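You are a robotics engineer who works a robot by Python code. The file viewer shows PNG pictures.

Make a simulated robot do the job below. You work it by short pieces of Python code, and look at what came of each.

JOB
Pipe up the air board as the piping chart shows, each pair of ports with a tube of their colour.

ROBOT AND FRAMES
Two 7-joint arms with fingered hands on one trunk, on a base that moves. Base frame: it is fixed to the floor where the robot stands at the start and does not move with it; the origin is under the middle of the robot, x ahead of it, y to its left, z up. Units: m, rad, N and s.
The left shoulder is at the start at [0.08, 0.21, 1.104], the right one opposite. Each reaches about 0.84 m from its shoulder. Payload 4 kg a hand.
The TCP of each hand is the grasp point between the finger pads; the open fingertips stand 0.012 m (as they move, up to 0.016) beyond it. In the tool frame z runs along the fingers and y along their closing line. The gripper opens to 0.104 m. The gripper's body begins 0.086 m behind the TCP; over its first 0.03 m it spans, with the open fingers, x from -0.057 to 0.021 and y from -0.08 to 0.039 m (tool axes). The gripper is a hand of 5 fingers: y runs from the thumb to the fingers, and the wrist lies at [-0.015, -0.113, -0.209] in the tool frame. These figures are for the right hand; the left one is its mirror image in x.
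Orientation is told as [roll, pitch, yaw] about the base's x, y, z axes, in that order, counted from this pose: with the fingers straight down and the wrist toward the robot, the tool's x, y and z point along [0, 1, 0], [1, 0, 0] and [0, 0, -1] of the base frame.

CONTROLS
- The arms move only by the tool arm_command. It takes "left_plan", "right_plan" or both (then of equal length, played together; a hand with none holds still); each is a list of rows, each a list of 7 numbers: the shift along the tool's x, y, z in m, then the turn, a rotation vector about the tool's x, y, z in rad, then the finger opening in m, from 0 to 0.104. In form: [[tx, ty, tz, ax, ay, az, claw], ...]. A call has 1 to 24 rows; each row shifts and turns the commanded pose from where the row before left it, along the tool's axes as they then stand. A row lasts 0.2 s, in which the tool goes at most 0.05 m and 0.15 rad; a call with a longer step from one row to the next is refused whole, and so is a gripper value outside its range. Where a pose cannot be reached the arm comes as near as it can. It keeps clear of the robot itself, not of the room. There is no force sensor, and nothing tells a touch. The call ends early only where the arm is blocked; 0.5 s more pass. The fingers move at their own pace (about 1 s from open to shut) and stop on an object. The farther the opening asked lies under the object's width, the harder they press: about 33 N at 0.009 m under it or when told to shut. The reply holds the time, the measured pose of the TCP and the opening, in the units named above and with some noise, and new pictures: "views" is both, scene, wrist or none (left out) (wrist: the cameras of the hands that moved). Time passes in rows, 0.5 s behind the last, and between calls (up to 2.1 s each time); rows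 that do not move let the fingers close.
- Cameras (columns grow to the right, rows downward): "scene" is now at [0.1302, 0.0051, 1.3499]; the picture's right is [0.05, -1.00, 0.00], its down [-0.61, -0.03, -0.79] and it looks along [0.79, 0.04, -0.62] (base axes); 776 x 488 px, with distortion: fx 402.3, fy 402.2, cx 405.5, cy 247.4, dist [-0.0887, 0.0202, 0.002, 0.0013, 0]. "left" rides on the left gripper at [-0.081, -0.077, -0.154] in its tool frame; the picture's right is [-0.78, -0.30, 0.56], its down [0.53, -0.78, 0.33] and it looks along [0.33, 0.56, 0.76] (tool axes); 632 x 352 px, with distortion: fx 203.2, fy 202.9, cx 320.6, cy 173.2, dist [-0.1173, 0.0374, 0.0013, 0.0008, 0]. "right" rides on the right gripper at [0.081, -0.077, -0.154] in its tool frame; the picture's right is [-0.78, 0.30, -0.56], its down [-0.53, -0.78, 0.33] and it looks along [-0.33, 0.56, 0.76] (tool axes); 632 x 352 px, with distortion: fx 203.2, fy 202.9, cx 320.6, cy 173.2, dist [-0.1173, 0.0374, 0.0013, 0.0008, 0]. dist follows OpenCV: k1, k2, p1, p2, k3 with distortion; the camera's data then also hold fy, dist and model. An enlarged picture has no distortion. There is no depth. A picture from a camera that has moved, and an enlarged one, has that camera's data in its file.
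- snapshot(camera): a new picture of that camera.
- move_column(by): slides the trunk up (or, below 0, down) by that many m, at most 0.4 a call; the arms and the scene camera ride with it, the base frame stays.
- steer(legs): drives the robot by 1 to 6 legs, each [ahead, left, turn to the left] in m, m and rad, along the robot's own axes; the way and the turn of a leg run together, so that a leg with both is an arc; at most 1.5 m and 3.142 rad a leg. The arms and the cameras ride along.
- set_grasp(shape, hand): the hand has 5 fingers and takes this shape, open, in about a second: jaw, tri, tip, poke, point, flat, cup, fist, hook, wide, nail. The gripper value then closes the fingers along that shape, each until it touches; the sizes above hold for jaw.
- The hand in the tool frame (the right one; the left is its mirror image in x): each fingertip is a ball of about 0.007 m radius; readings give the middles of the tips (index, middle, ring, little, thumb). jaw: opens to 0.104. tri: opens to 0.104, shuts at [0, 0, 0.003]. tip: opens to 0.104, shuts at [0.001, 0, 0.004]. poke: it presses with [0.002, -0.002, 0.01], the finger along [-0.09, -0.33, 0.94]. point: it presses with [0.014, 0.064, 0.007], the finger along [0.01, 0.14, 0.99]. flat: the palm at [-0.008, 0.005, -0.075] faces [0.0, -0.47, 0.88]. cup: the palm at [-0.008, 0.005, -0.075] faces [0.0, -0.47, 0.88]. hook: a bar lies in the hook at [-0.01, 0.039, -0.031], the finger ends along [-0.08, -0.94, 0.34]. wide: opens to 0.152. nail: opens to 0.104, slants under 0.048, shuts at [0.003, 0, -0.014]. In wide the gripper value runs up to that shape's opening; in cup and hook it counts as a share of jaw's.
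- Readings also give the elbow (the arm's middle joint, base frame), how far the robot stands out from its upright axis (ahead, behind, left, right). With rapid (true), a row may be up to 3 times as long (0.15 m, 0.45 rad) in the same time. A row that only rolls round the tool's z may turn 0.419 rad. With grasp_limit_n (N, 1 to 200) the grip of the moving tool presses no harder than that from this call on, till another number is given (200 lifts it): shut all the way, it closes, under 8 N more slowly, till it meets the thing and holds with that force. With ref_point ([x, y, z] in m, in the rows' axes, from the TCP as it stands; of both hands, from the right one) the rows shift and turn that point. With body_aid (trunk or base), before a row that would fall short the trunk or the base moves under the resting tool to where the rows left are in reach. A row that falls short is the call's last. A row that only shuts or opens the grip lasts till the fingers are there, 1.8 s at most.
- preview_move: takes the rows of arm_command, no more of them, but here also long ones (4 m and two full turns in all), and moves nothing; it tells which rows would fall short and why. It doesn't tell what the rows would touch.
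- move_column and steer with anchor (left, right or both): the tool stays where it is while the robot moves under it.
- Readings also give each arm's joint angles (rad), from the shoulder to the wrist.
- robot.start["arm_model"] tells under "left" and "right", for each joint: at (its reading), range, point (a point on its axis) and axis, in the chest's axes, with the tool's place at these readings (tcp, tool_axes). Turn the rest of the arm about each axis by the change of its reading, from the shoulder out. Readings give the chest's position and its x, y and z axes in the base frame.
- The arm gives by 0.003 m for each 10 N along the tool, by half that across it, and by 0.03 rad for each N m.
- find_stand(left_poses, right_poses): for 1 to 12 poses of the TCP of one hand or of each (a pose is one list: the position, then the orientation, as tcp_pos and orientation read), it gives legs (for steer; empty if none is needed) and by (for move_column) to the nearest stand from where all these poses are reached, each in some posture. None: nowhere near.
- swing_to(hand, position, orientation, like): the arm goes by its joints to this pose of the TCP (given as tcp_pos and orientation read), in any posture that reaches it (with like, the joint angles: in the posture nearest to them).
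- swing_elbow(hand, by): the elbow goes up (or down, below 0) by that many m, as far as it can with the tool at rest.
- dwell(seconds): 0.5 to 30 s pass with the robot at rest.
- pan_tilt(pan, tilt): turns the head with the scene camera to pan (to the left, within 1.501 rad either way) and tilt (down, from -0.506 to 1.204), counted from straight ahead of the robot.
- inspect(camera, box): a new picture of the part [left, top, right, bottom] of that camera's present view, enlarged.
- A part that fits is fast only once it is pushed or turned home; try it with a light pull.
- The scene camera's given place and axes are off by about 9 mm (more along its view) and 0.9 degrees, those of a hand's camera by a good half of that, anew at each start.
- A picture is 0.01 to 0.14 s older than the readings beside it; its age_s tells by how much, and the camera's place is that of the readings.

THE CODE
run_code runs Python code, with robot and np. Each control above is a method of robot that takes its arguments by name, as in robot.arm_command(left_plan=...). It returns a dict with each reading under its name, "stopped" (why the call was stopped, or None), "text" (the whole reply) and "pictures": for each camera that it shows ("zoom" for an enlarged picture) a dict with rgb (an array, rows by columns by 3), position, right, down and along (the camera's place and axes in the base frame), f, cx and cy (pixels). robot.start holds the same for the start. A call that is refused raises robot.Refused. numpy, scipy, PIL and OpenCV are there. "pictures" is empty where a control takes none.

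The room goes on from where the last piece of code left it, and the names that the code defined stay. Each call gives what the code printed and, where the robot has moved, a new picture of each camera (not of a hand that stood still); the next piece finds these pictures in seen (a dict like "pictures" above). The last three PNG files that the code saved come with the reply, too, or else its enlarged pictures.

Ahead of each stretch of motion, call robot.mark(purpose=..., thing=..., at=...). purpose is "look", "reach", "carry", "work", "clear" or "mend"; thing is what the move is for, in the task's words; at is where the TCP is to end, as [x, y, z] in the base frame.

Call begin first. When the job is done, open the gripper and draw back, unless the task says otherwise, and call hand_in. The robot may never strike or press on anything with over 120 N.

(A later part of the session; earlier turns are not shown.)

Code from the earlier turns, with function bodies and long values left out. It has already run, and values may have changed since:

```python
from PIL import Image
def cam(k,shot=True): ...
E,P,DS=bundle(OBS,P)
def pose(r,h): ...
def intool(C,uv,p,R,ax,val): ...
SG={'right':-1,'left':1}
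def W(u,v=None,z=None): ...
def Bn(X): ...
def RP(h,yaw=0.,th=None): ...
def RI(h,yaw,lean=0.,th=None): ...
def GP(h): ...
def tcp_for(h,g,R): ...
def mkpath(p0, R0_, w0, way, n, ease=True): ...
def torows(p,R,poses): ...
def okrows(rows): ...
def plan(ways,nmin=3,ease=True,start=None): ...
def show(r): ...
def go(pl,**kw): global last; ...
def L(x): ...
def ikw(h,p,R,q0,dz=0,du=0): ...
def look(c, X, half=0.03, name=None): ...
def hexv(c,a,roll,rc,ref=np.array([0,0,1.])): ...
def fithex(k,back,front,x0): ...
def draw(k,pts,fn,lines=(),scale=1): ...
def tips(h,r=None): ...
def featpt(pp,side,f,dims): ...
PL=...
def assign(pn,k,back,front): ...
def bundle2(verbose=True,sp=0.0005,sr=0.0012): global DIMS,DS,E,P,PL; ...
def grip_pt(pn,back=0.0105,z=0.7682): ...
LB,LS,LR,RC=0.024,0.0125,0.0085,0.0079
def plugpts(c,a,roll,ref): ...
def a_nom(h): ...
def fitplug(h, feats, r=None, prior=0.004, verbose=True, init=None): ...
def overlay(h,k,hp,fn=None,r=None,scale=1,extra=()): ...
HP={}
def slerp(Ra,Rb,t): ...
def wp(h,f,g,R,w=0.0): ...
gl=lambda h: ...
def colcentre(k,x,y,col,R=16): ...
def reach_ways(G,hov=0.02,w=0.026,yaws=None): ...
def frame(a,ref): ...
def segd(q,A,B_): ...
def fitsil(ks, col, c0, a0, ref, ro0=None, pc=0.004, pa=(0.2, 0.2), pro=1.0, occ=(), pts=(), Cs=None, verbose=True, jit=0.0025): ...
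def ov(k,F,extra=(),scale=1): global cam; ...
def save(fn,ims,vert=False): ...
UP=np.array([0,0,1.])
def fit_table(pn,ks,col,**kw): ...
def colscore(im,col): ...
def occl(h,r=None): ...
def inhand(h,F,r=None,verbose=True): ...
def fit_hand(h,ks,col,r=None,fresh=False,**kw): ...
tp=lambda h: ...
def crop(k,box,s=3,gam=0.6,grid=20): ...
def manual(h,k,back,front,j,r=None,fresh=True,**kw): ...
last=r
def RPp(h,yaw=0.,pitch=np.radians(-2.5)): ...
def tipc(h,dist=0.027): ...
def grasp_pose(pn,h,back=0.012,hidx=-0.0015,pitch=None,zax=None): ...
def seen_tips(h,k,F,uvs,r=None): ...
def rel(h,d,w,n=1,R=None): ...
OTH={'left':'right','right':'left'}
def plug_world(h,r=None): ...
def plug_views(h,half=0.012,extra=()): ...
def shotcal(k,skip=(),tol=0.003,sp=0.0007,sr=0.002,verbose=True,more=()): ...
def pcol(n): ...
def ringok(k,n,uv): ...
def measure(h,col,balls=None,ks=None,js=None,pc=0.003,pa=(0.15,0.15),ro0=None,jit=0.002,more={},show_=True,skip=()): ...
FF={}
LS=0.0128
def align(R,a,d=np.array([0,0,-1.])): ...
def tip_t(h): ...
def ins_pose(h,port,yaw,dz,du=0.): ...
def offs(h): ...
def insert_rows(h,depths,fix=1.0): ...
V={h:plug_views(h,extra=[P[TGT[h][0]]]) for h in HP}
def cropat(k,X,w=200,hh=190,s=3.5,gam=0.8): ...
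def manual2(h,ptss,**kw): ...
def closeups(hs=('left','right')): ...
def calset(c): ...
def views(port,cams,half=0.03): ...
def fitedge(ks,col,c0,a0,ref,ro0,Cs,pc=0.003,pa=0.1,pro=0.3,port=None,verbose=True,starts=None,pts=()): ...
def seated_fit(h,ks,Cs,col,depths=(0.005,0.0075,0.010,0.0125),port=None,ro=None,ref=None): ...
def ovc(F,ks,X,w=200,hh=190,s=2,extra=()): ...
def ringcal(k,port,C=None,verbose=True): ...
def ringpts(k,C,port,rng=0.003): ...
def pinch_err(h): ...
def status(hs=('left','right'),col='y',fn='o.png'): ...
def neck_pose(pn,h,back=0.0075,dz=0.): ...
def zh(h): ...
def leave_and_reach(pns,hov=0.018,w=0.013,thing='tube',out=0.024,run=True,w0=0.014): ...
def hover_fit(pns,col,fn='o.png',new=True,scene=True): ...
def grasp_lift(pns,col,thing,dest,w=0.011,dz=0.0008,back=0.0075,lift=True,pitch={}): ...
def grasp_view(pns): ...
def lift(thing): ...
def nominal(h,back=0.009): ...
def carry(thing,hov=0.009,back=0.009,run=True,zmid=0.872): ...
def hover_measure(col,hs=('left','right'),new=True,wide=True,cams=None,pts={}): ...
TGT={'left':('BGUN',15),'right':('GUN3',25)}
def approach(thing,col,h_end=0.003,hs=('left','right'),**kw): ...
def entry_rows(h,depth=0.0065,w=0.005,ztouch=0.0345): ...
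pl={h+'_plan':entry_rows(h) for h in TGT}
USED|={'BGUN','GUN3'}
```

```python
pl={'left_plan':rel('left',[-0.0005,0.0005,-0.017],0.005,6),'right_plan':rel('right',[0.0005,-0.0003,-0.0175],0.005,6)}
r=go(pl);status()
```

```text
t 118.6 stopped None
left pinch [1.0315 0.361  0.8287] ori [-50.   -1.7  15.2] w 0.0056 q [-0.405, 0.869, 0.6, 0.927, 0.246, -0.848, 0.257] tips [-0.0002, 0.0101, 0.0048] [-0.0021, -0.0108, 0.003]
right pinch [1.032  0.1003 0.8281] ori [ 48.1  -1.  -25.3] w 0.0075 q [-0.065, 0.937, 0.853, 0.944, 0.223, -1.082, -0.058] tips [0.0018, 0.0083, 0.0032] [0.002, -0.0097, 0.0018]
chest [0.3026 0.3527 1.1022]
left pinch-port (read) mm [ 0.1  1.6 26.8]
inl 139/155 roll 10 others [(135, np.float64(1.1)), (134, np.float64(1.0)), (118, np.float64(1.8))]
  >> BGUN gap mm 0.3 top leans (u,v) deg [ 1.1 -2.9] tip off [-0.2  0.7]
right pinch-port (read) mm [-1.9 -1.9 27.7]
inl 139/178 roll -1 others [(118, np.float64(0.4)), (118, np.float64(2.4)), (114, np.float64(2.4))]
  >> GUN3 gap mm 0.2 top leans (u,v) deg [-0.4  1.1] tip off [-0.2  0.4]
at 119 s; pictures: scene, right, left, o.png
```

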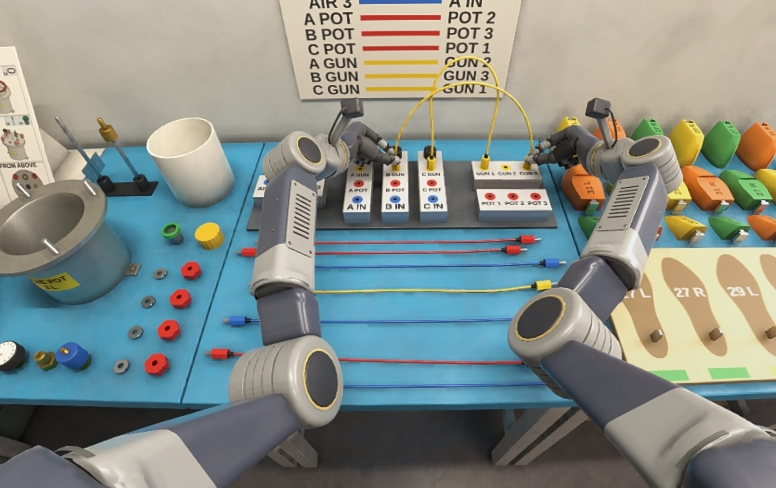

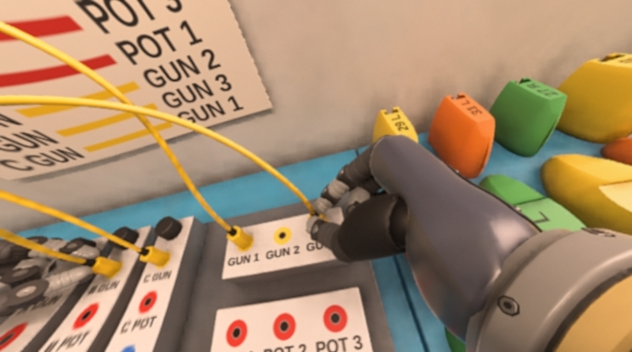

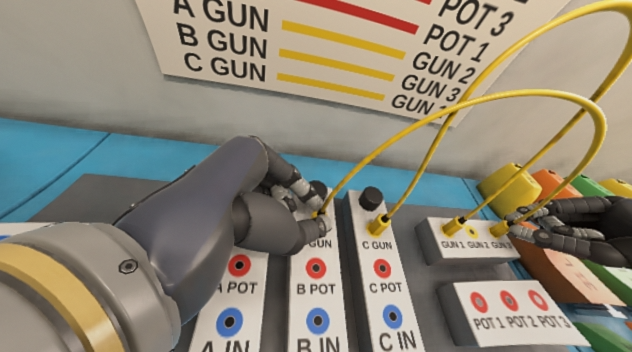

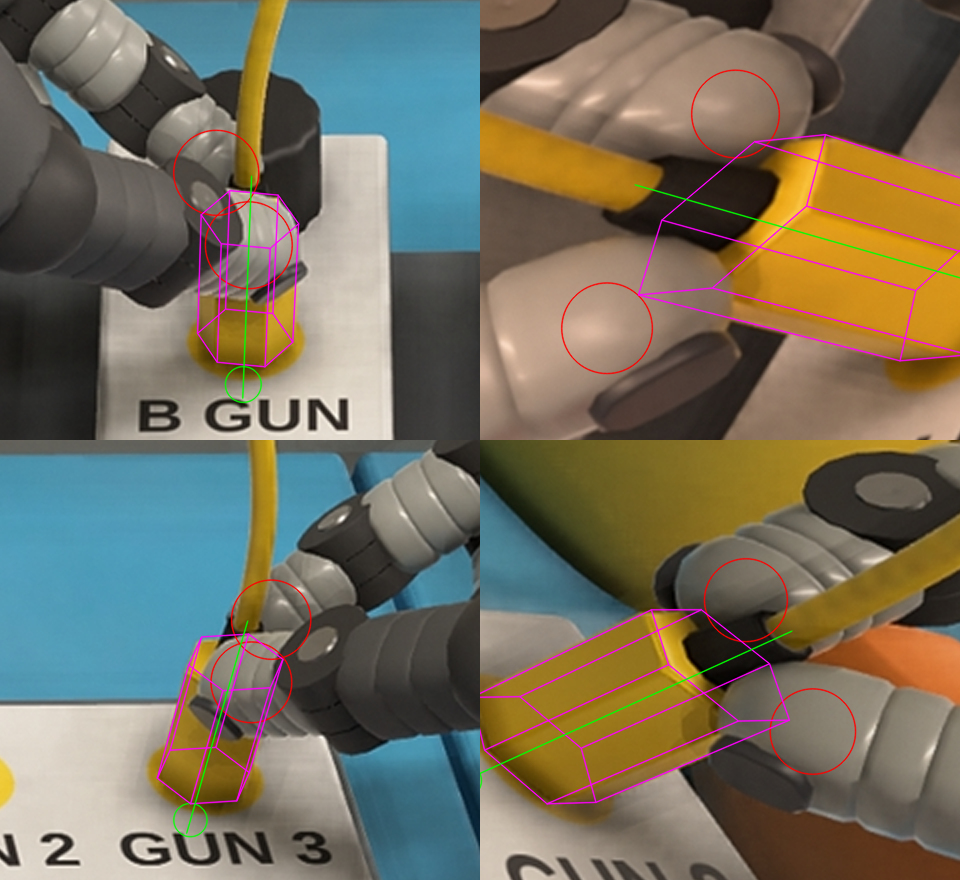

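```python
def pull(thing,col,up={'left':0.012,'right':0.012},w=0.005):
    pl={h+'_plan':rel(h,[0,0,up[h]],w,2)+[[0,0,0,0,0,0,0.0]]+rel(h,[0,0,0.004],0.0,2) for h in up}
    robot.mark(purpose='work',thing=thing+', light pull',at=L(np.array(last[list(up)[-1]+'_tcp_pos'])+[0,0,0.006]))
    go(pl,grasp_limit_n=5);status(tuple(up),col=col)
pull('yellow tube in B GUN and GUN 3','y')
```

```text
t 120.5 stopped None
left pinch [1.0308 0.3574 0.8357] ori [-49.4  -1.3  15. ] w 0.0043 q [-0.412, 0.876, 0.593, 0.96, 0.218, -0.888, 0.288] tips [-0.0014, 0.0082, 0.004] [0.0007, -0.0088, 0.003]
right pinch [1.0321 0.1014 0.8317] ori [ 47.6  -0.2 -24.9] w 0.0066 q [-0.075, 0.942, 0.845, 0.974, 0.201, -1.115, -0.031] tips [0.0009, 0.0098, 0.0041] [-0.0002, -0.0069, 0.0021]
chest [0.3066 0.3515 1.1026]
left pinch-port (read) mm [-0.7 -1.2 33.4]
inl 170/200 roll 11 others [(168, np.float64(0.2)), (165, np.float64(0.2)), (161, np.float64(0.2))]
  >> BGUN gap mm 0.3 top leans (u,v) deg [-0.2 -1.8] tip off [-0.1  0.3]
right pinch-port (read) mm [-0.1 -2.3 29.7]
inl 153/167 roll -2 others [(126, np.float64(0.5)), (121, np.float64(2.0)), (121, np.float64(2.5))]
  >> GUN3 gap mm 0.3 top leans (u,v) deg [-0.3  1.4] tip off [-0.1  0.4]
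at 120 s; pictures: scene, right, left, o.png
```

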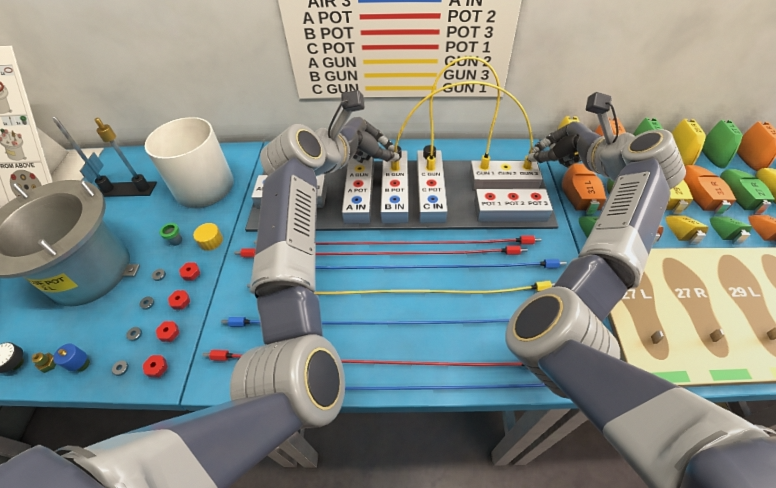

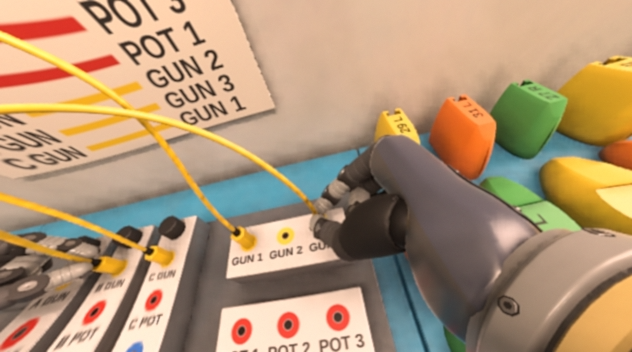

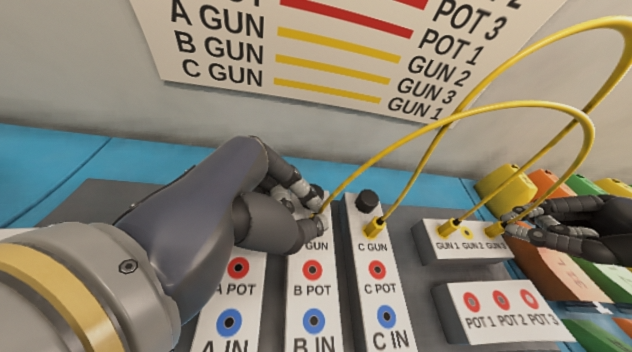

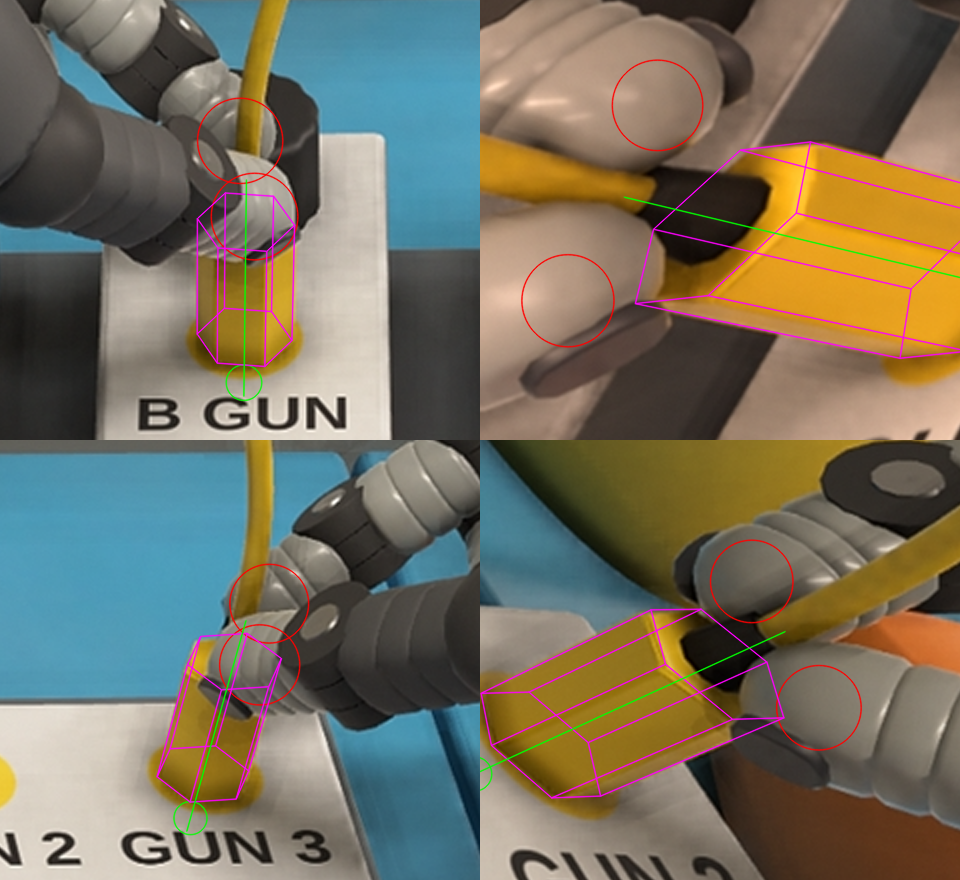

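```python
def clear_off(thing,out=0.028,w0=0.014,hs=('left','right'),up=0.014):
    pl={}
    for h in hs:
        d=Bn(-zh(h)*out+[0,0,up]);pl[h+'_plan']=[[0,0,0,0,0,0,w0]]+rel(h,d*0.35,w0)+rel(h,d*0.65,w0)
    robot.mark(purpose='clear',thing=thing,at=L(np.array(last[hs[-1]+'_tcp_pos'])+W(d)))
    return go(pl)
def reach(pns,thing,hov=0.018,w=0.013,run=True,zmid=0.875):
    ways={}
    for h in ('left','right'):
        g0=gl(h);R=pose(last,h)[1];g,Re=neck_pose(pns[h],h)
        mid=Bn(g0*0.42+g*0.58);mid[2]=zmid;mid[1]+=SG[h]*0.012
        ways[h]=[wp(h,0.56,W(mid),slerp(R,Re,0.58),w),wp(h,1.0,g+[0,0,hov],Re,w)]
    pl=plan(ways,nmin=12)
    t=robot.preview_move(**pl)['text'];print(len(pl['left_plan']),t[:t.find('left fingertips')])
    if not run or not t.startswith('every'): return pl
    robot.mark(purpose='reach',thing=thing,at=L(ways['right'][-1][1]))
    return go(pl)
PL['R4']=np.array([0.7812,0.1308,0.7675,0.118])
clear_off('yellow tube in B GUN and GUN 3')
PNS={'left':'L4','right':'R4'}
r=reach(PNS,'yellow tube for A GUN and GUN 2')
hover_fit(PNS,'y')
```

```text
t 122.0 stopped None
left pinch [1.0231 0.3876 0.8496] ori [-49.4  -1.3  15. ] w 0.0136 q [-0.394, 0.866, 0.632, 1.044, 0.23, -0.981, 0.25] tips [0.0009, 0.0138, 0.0039] [0.0, -0.0152, 0.0027]
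right pinch [1.0207 0.0785 0.8486] ori [ 47.7  -0.3 -24.8] w 0.0126 q [-0.028, 0.955, 0.841, 1.012, 0.209, -1.194, -0.045] tips [0.0, 0.0147, 0.0048] [0.0, -0.0146, 0.0032]
chest [0.3055 0.3517 1.1022]
15 every row is in reach

t 126.1 stopped None
left pinch [0.784  0.553  0.7855] ori [43.9 -1.  -8.1] w 0.0132 q [-0.466, 0.171, 0.012, 1.829, -0.81, -1.428, -0.079] tips [0.0, 0.0128, 0.004] [0.0, -0.0152, 0.0027]
right pinch [0.7807 0.1397 0.7864] ori [-44.1  -1.1   6.2] w 0.0114 q [-0.539, 0.152, 0.134, 1.85, -0.822, -1.412, -0.089] tips [-0.001, 0.0141, 0.0044] [0.0, -0.0146, 0.0032]
chest [0.3042 0.354  1.1044]
inl 57/61 roll -1 others [(56, np.float64(0.0)), (56, np.float64(0.0)), (56, np.float64(0.0))]
inl 43/51 roll 0 others [(29, np.float64(8.1)), (28, np.float64(1.7)), (27, np.float64(7.8))]
L4 [0.7886 0.5621 0.7641 0.1342] scene [0.7846 0.5621 0.7675] was [0.7841 0.5624 0.7675 0.1439]
inl 47/48 roll -3 others [(41, np.float64(0.0)), (41, np.float64(0.0)), (41, np.float64(0.0))]
inl 38/51 roll -3 others [(26, np.float64(0.2)), (25, np.float64(0.2)), (24, np.float64(0.2))]
R4 [0.7833 0.1307 0.7669 0.1266] scene [0.7819 0.1307 0.7675] was [0.7812 0.1308 0.7675 0.118 ]
at 126 s; pictures: scene, right, left, o.png
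```

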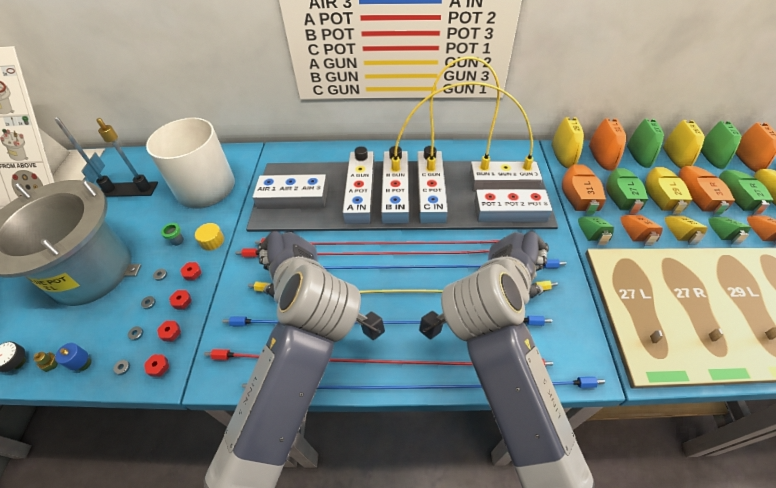

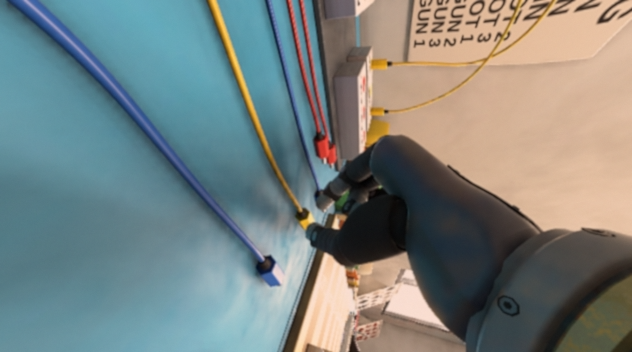

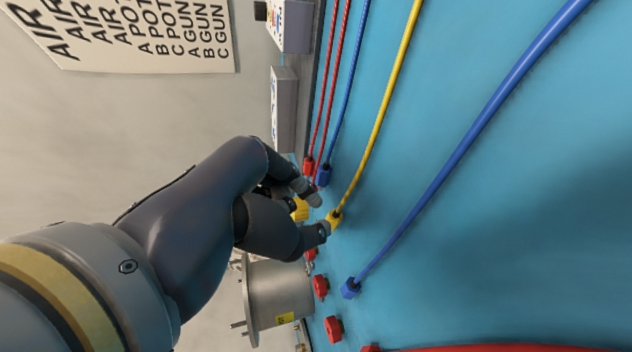

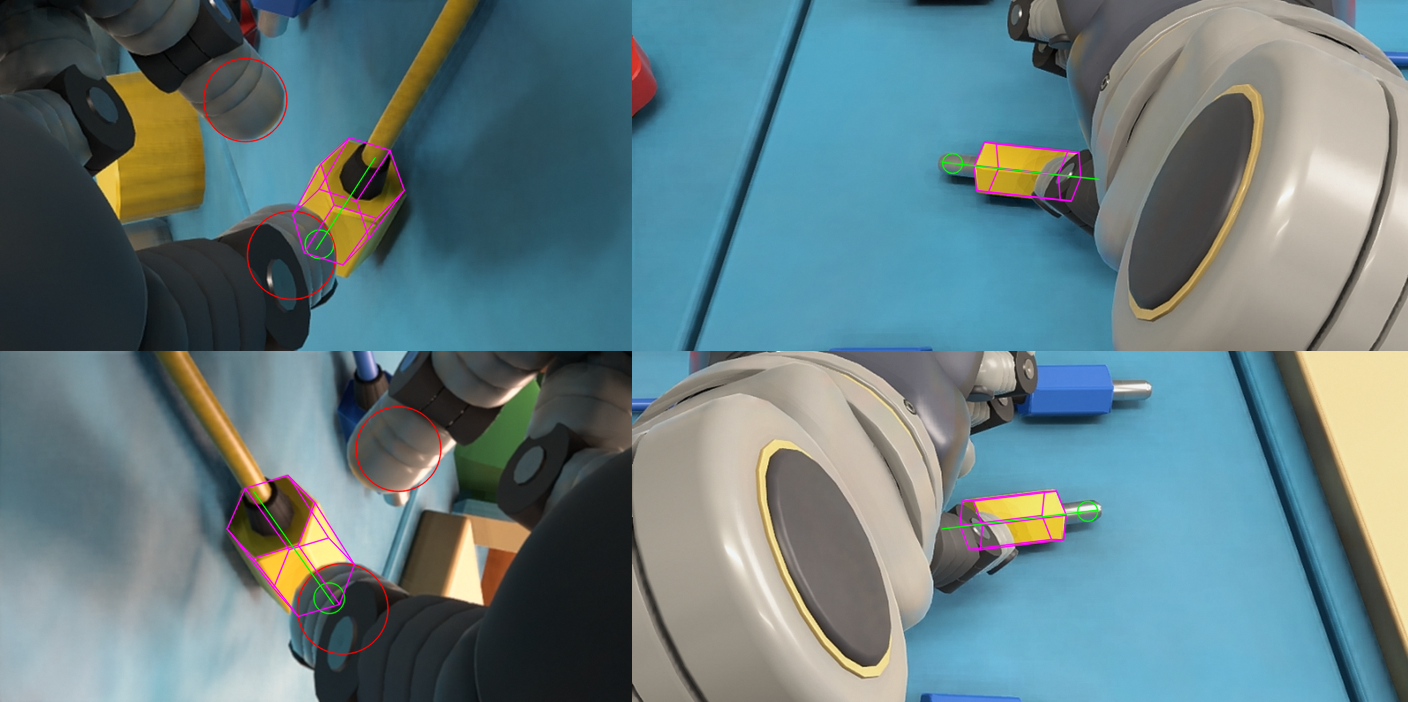

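```python
def hover_fit(pns,col,fn='o.png',new=True,scene={'left':True,'right':True}):
    ims=[]
    for h in ('left','right'):
        pn=pns[h];side=SG[h];pp=PL[pn].copy();c=W(pp[:3]);a=W(np.sin(pp[3]),side*np.cos(pp[3]),0)
        if new: V[h]=(look(h,[c,gl(h)],0.022),look('scene',c+a*0.012,0.03))
        ks=V[h];Cs={k:cam(k) for k in ks};c[2]=0.7675
        if scene[h]:
            st=[[d0,d1,0,0,0,0] for d0 in (-.002,0,.002) for d1 in (-.002,0,.002)]
            Fs=fitedge(ks[1:],col,c,a,UP,0.,Cs,pc=np.array([0.003,0.003,0.0001]),pa=np.array([0.06,0.003]),pro=0.01,starts=st)
        else: Fs=dict(c=c,a=a,ro=0,ref=UP,Cs=Cs)
        st=[[0,d1,d2,0,0,0] for d1 in (-.002,0,.002) for d2 in (-.0015,0,.0015)]
        F=fitedge(ks[:1],col,Fs['c'],Fs['a'],UP,0.,Cs,pc=np.array([0.0006,0.003,0.002]),pa=np.array([0.015,0.01]),pro=0.02,starts=st)
        o=Cs[ks[0]]['position'];d=F['c']-o;t=((Fs['c']-o)@Fs['a'])/(d@Fs['a']);cc=o+d*t
        PL[pn]=np.r_[Bn(cc),np.arcsin(Bn(Fs['a'])[0])];print(pn,PL[pn],'scene',Bn(Fs['c']),'slide',round(t,3))
        ims.append(np.concatenate([ov(ks[0],dict(F,c=cc),tp(h)),ov(ks[1],Fs)[68:419]],1))
    save(fn,ims,vert=True)
PL['L4']=np.array([0.7841,0.5624,0.7675,0.1439]);hover_fit(PNS,'y',new=False)
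```

```text
inl 57/61 roll -1 others [(56, np.float64(0.0)), (56, np.float64(0.0)), (56, np.float64(0.0))]
inl 43/51 roll 0 others [(29, np.float64(1.6)), (27, np.float64(2.0)), (25, np.float64(6.8))]
L4 [0.7844 0.5622 0.7671 0.1348] scene [0.7846 0.5621 0.7675] slide 0.959
inl 54/74 roll 5 others [(42, np.float64(0.2)), (41, np.float64(0.1)), (41, np.float64(0.1))]
inl 40/52 roll -4 others [(31, np.float64(0.1)), (30, np.float64(0.0)), (26, np.float64(0.2))]
R4 [0.7835 0.1308 0.7668 0.122 ] scene [0.7821 0.1307 0.7675] slide 0.999
at 126 s; pictures: o.png
```

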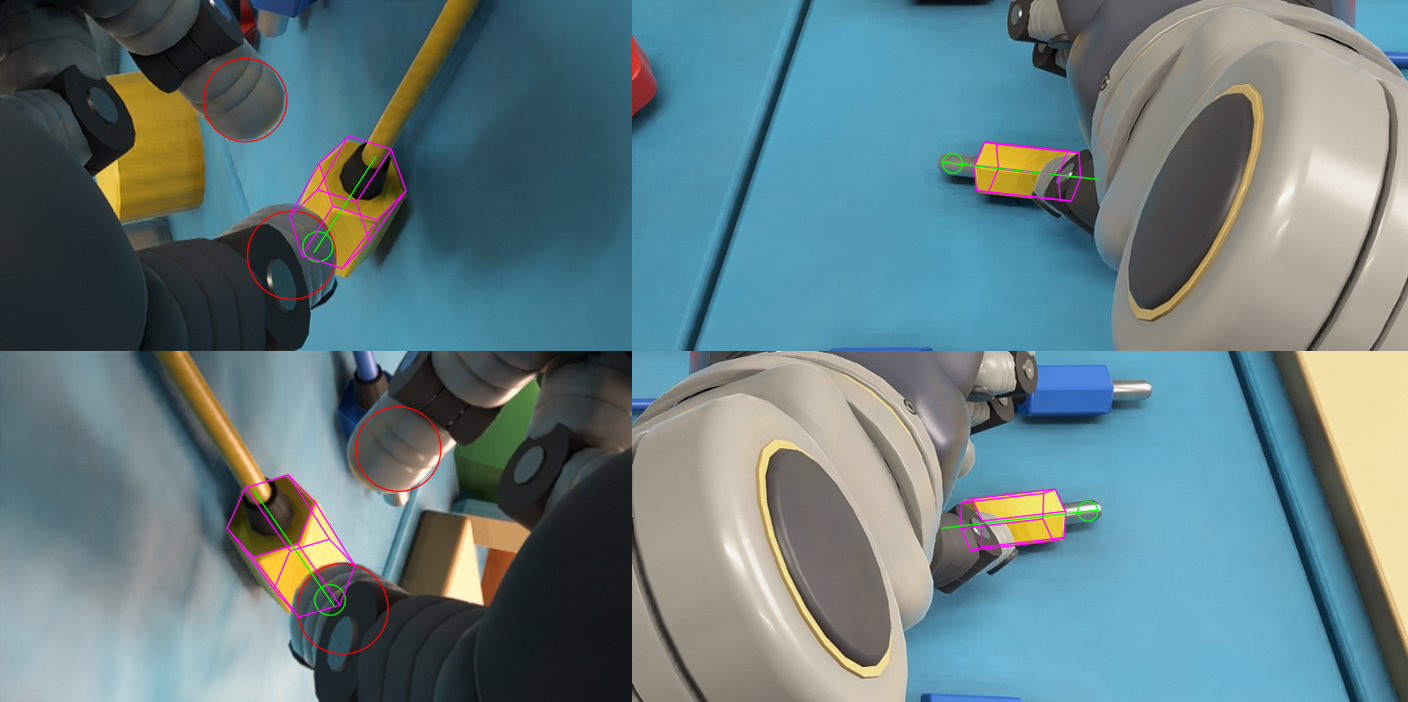

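```python
grasp_lift(PNS,'y','yellow tube for A GUN and GUN 2',None,w=0.012)
lift('yellow tube to A GUN and GUN 2')
```

```text
t 128.7 stopped None
left pinch [0.783  0.5554 0.7703] ori [43.8 -1.  -8. ] w 0.0002 q [-0.463, 0.138, 0.014, 1.805, -0.813, -1.386, -0.038] tips [-0.0021, 0.0055, 0.0046] [-0.0003, -0.0086, 0.003]
right pinch [0.7808 0.1368 0.7687] ori [-44.1  -1.1   7.3] w 0.0 q [-0.531, 0.12, 0.136, 1.819, -0.813, -1.353, -0.061] tips [0.0015, 0.004, 0.004] [-0.0009, -0.0111, 0.0041]
chest [0.3035 0.3541 1.1045]
left off target mm [-0.3  0.6  2.4]
right off target mm [-1.7 -1.5  1.1]
t 130.0 stopped None
left pinch [0.7834 0.5509 0.7901] ori [43.9 -1.  -8. ] w 0.0002 q [-0.469, 0.182, 0.007, 1.834, -0.812, -1.445, -0.084] tips [-0.0006, 0.006, 0.0051] [0.0011, -0.0096, 0.0031]
right pinch [0.7819 0.1405 0.7869] ori [-43.9  -0.8   7.3] w 0.0 q [-0.536, 0.157, 0.129, 1.854, -0.81, -1.412, -0.11] tips [0.0019, 0.0063, 0.0048] [-0.0008, -0.0096, 0.0041]
chest [0.3043 0.3539 1.1044]
at 130 s; pictures: scene, right, left, o.png
```

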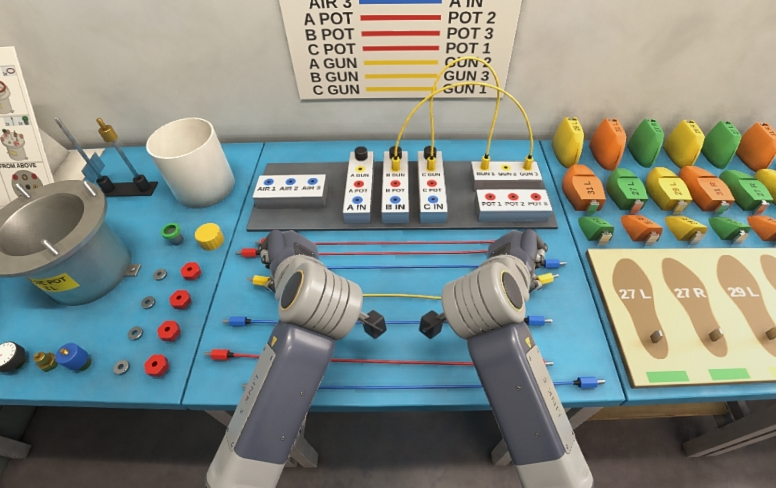

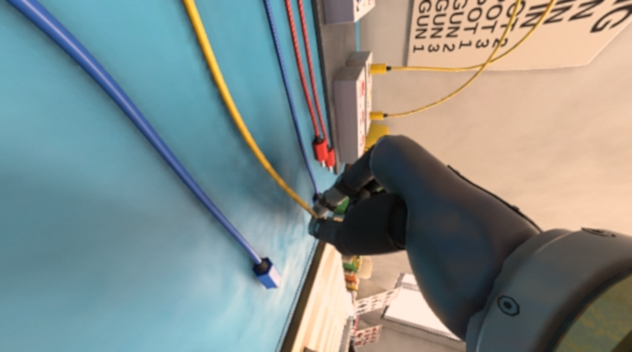

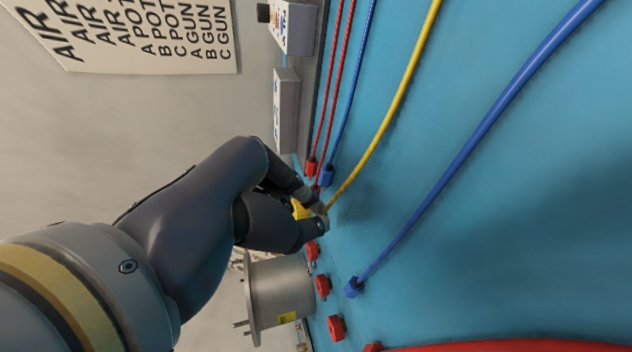

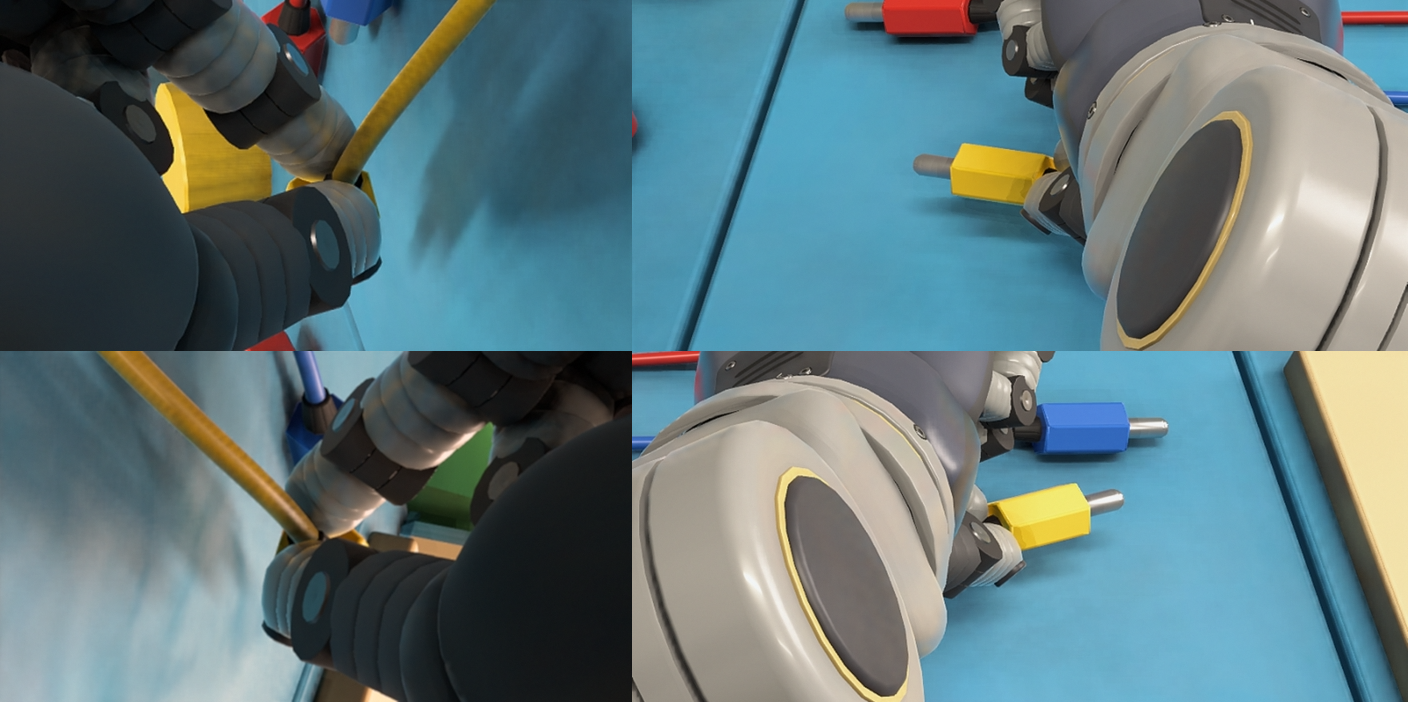

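```python
def lift_fit(col,back=0.008):
    ims=[]
    for h in ('left','right'):
        nominal(h,back);c,a=plug_world(h);k=V[h][1];Cs={k:cam(k)};ref=pose(last,h)[1]@(np.cross([0,1.,0],a_nom(h))*SG[h])
        st=[[d0,0,0,da,0,0] for d0 in (-.003,0,.003) for da in (-.12,0,.12)]
        F=fitedge([k],col,c,a,ref,0.05,Cs,pc=np.array([0.003,0.002,0.0002]),pa=np.array([0.15,0.01]),pro=0.1,starts=st)
        inhand(h,F);ims.append(ov(k,F)[68:419])
    save('l.png',ims)
def carry(thing,hov=0.011,run=True,zmid=0.872,front=0.04):
    ways={}
    for h in ('left','right'):
        p1,R1=ins_pose(h,*TGT[h],hov);p0,R0c=pose(last,h);g0=Bn(gl(h));g1=Bn(p1+R1@GP(h))
        ga=np.array([g0[0]+0.25*(g1[0]-g0[0]),g0[1]+0.3*(g1[1]-g0[1])-SG[h]*0.015,zmid]);gb=np.array([g1[0]-front,g1[1]+SG[h]*0.004,g1[2]+0.024])
        ways[h]=[wp(h,0.36,W(ga),slerp(R0c,R1,0.42)),wp(h,0.8,W(gb),slerp(R0c,R1,0.95)),(1.0,p1,R1,0.)]
    pl=plan(ways,nmin=14)
    t=robot.preview_move(**pl)['text'];print(len(pl['left_plan']),t[:t.find('left fingertips')])
    if not run or not t.startswith('every'): return pl
    robot.mark(purpose='carry',thing=thing,at=L(ways['right'][-1][1]))
    return go(pl)
lift_fit('y')
TGT={'left':('AGUN',20),'right':('GUN2',52)}
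pl=carry('yellow tube to A GUN and GUN 2',run=False)
```

```text
inl 80/84 roll -7 others [(77, np.float64(0.0)), (77, np.float64(0.0)), (62, np.float64(3.9))]
left pivot 0.2 side 1.5 roll -7 tips (along,up,side) mm [[-5.2, 1.3, 8.0], [-5.8, 3.9, -7.6]]
inl 80/84 roll -4 others [(78, np.float64(0.0)), (78, np.float64(0.0)), (78, np.float64(0.0))]
right pivot 0.5 side 7.7 roll -4 tips (along,up,side) mm [[-7.4, 0.6, 7.9], [-8.1, 3.0, -8.1]]
24 every row is in reach
at 130 s; pictures: scene, l.png
```

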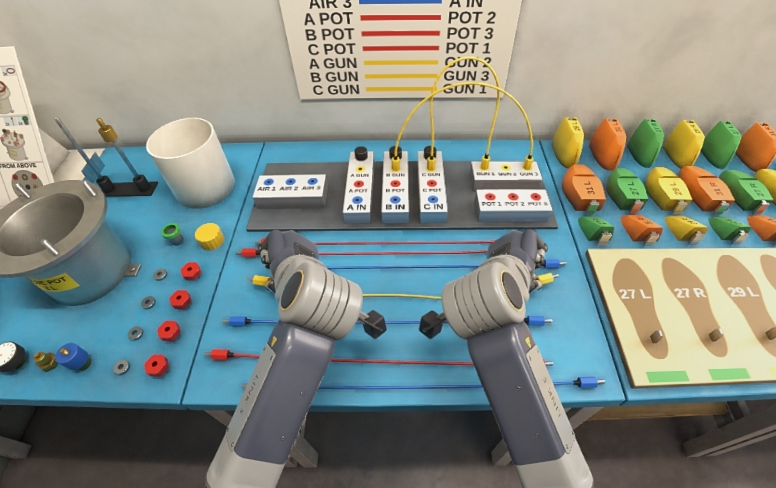

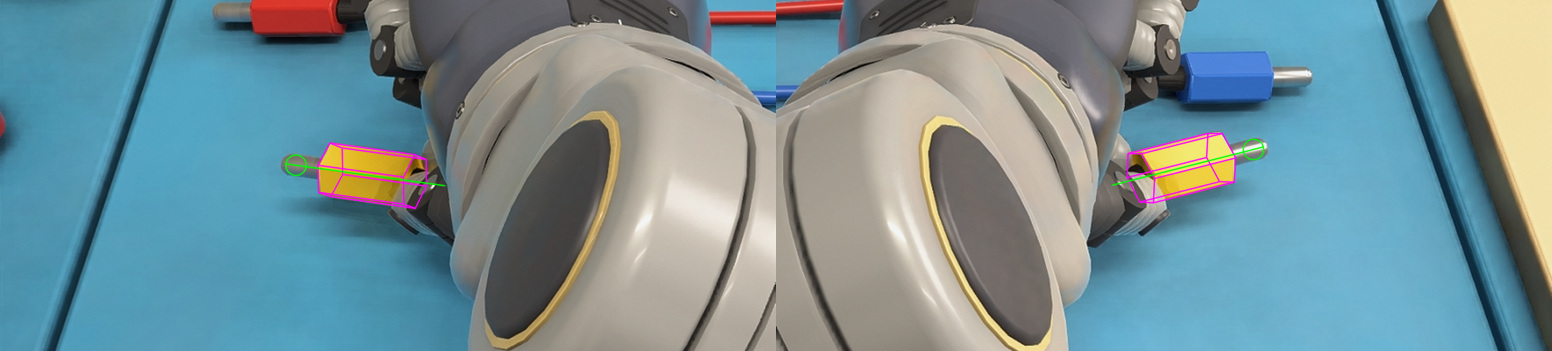

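```python
robot.mark(purpose='carry',thing='yellow tube to A GUN and GUN 2',at=L(ins_pose('right',*TGT['right'],0.011)[0]))
r=go(pl)
hover_measure('y')
```

```text
t 135.4 stopped None
left pinch [1.0329 0.4299 0.8572] ori [-45.7   1.3  20.2] w 0.0002 q [-0.323, 0.897, 0.574, 1.054, 0.117, -1.044, 0.37] tips [-0.0006, 0.006, 0.0051] [0.0011, -0.0096, 0.0031]
right pinch [1.0329 0.1403 0.8604] ori [ 46.1   7.3 -52. ] w 0.0 q [-0.319, 0.862, 0.691, 1.222, -0.279, -1.042, 0.846] tips [0.0013, 0.006, 0.0049] [-0.0008, -0.0096, 0.0041]
chest [0.3066 0.3521 1.1045]
s_262 ring pts 74 / 72 shift mm [-0.1  -0.24]
r_263 ring pts 2 / 0 shift mm [0. 0.]
inl 52/66 roll -10 others [(51, np.float64(0.4)), (49, np.float64(22.8)), (49, np.float64(1.5))]
left pivot 8.2 side 6.1 roll -10 tips (along,up,side) mm [[-5.6, 3.8, 6.7], [-7.1, 6.4, -8.9]]
  >> left AGUN tip offset mm [ 3.86  5.64 10.97] axis tilt deg [1.6 9.6]
s_264 ring pts 74 / 72 shift mm [-0.04 -0.52]
l_265 ring pts 59 / 57 shift mm [2.09 0.85]
inl 194/207 roll -2 others [(192, np.float64(0.0)), (186, np.float64(0.1)), (185, np.float64(0.0))]
right pivot 5.5 side 8.8 roll -2 tips (along,up,side) mm [[-4.7, 1.4, 9.6], [-6.0, 3.3, -6.0]]
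  >> right GUN2 tip offset mm [-2.75 -3.07 15.42] axis tilt deg [-3.2 -4.5]
at 136 s; pictures: scene, right, left, o.png
```

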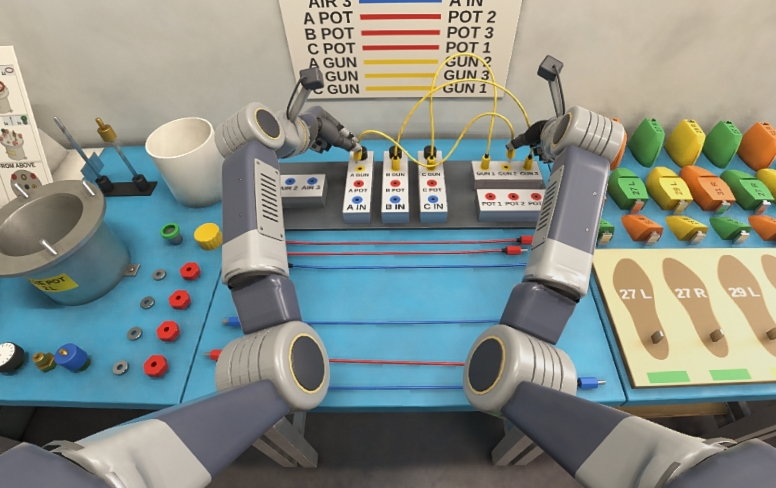

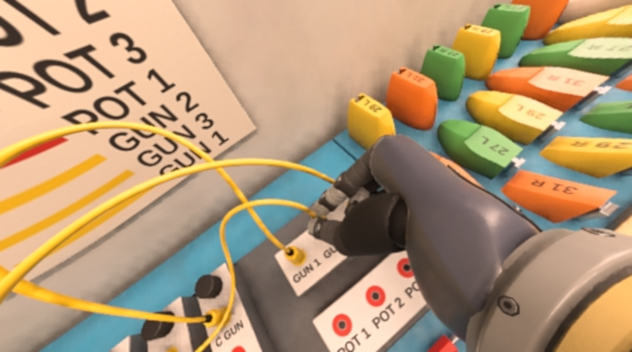

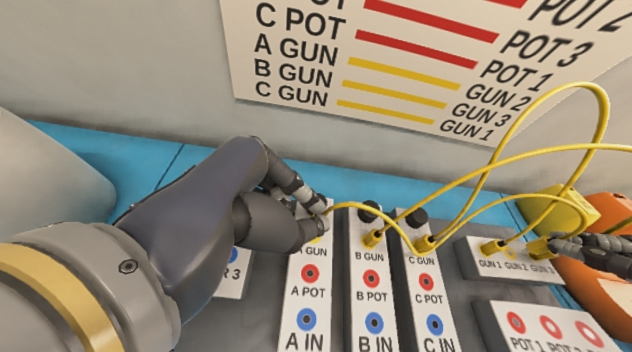

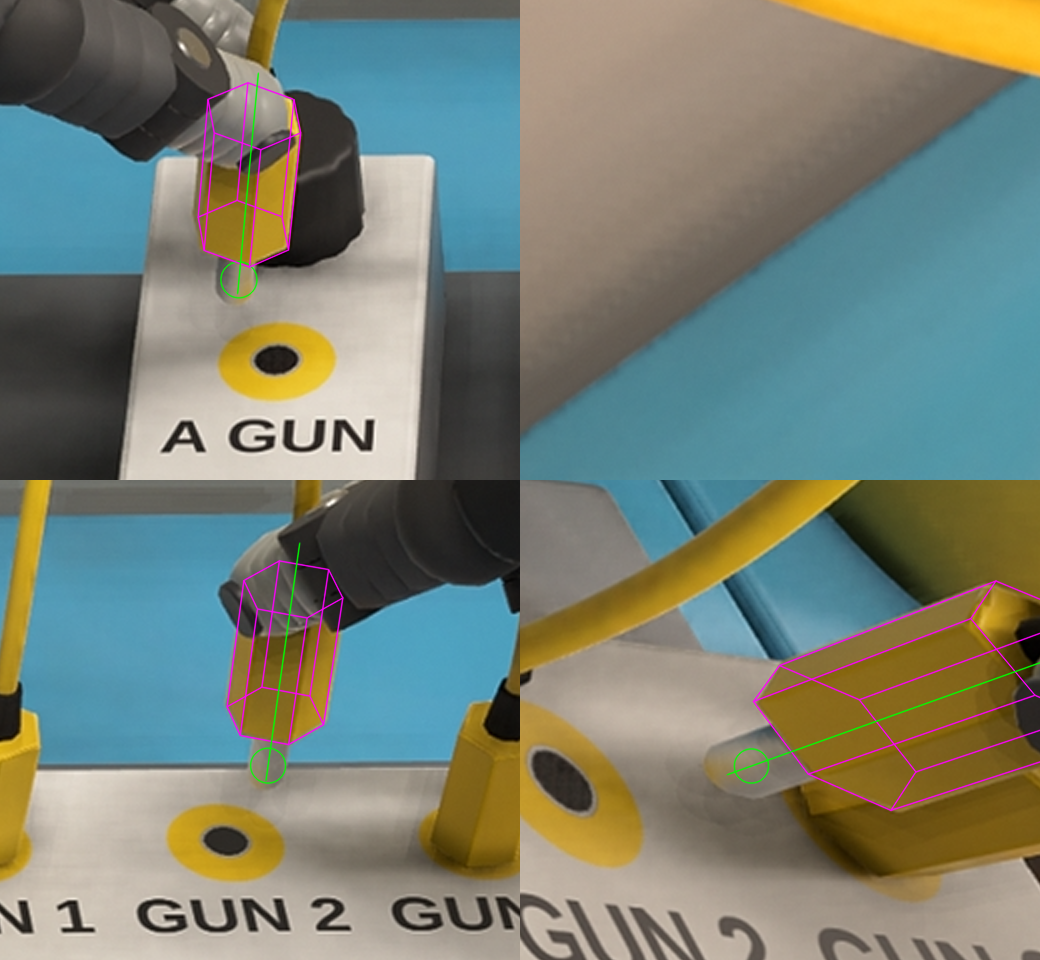

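```python
import inspect as _insp
Image.fromarray(robot.snapshot(camera='scene')['pictures']['scene']['rgb']).resize((1552,976),Image.LANCZOS).save('s.png')
```

```text
at 136 s; pictures: s.png
```

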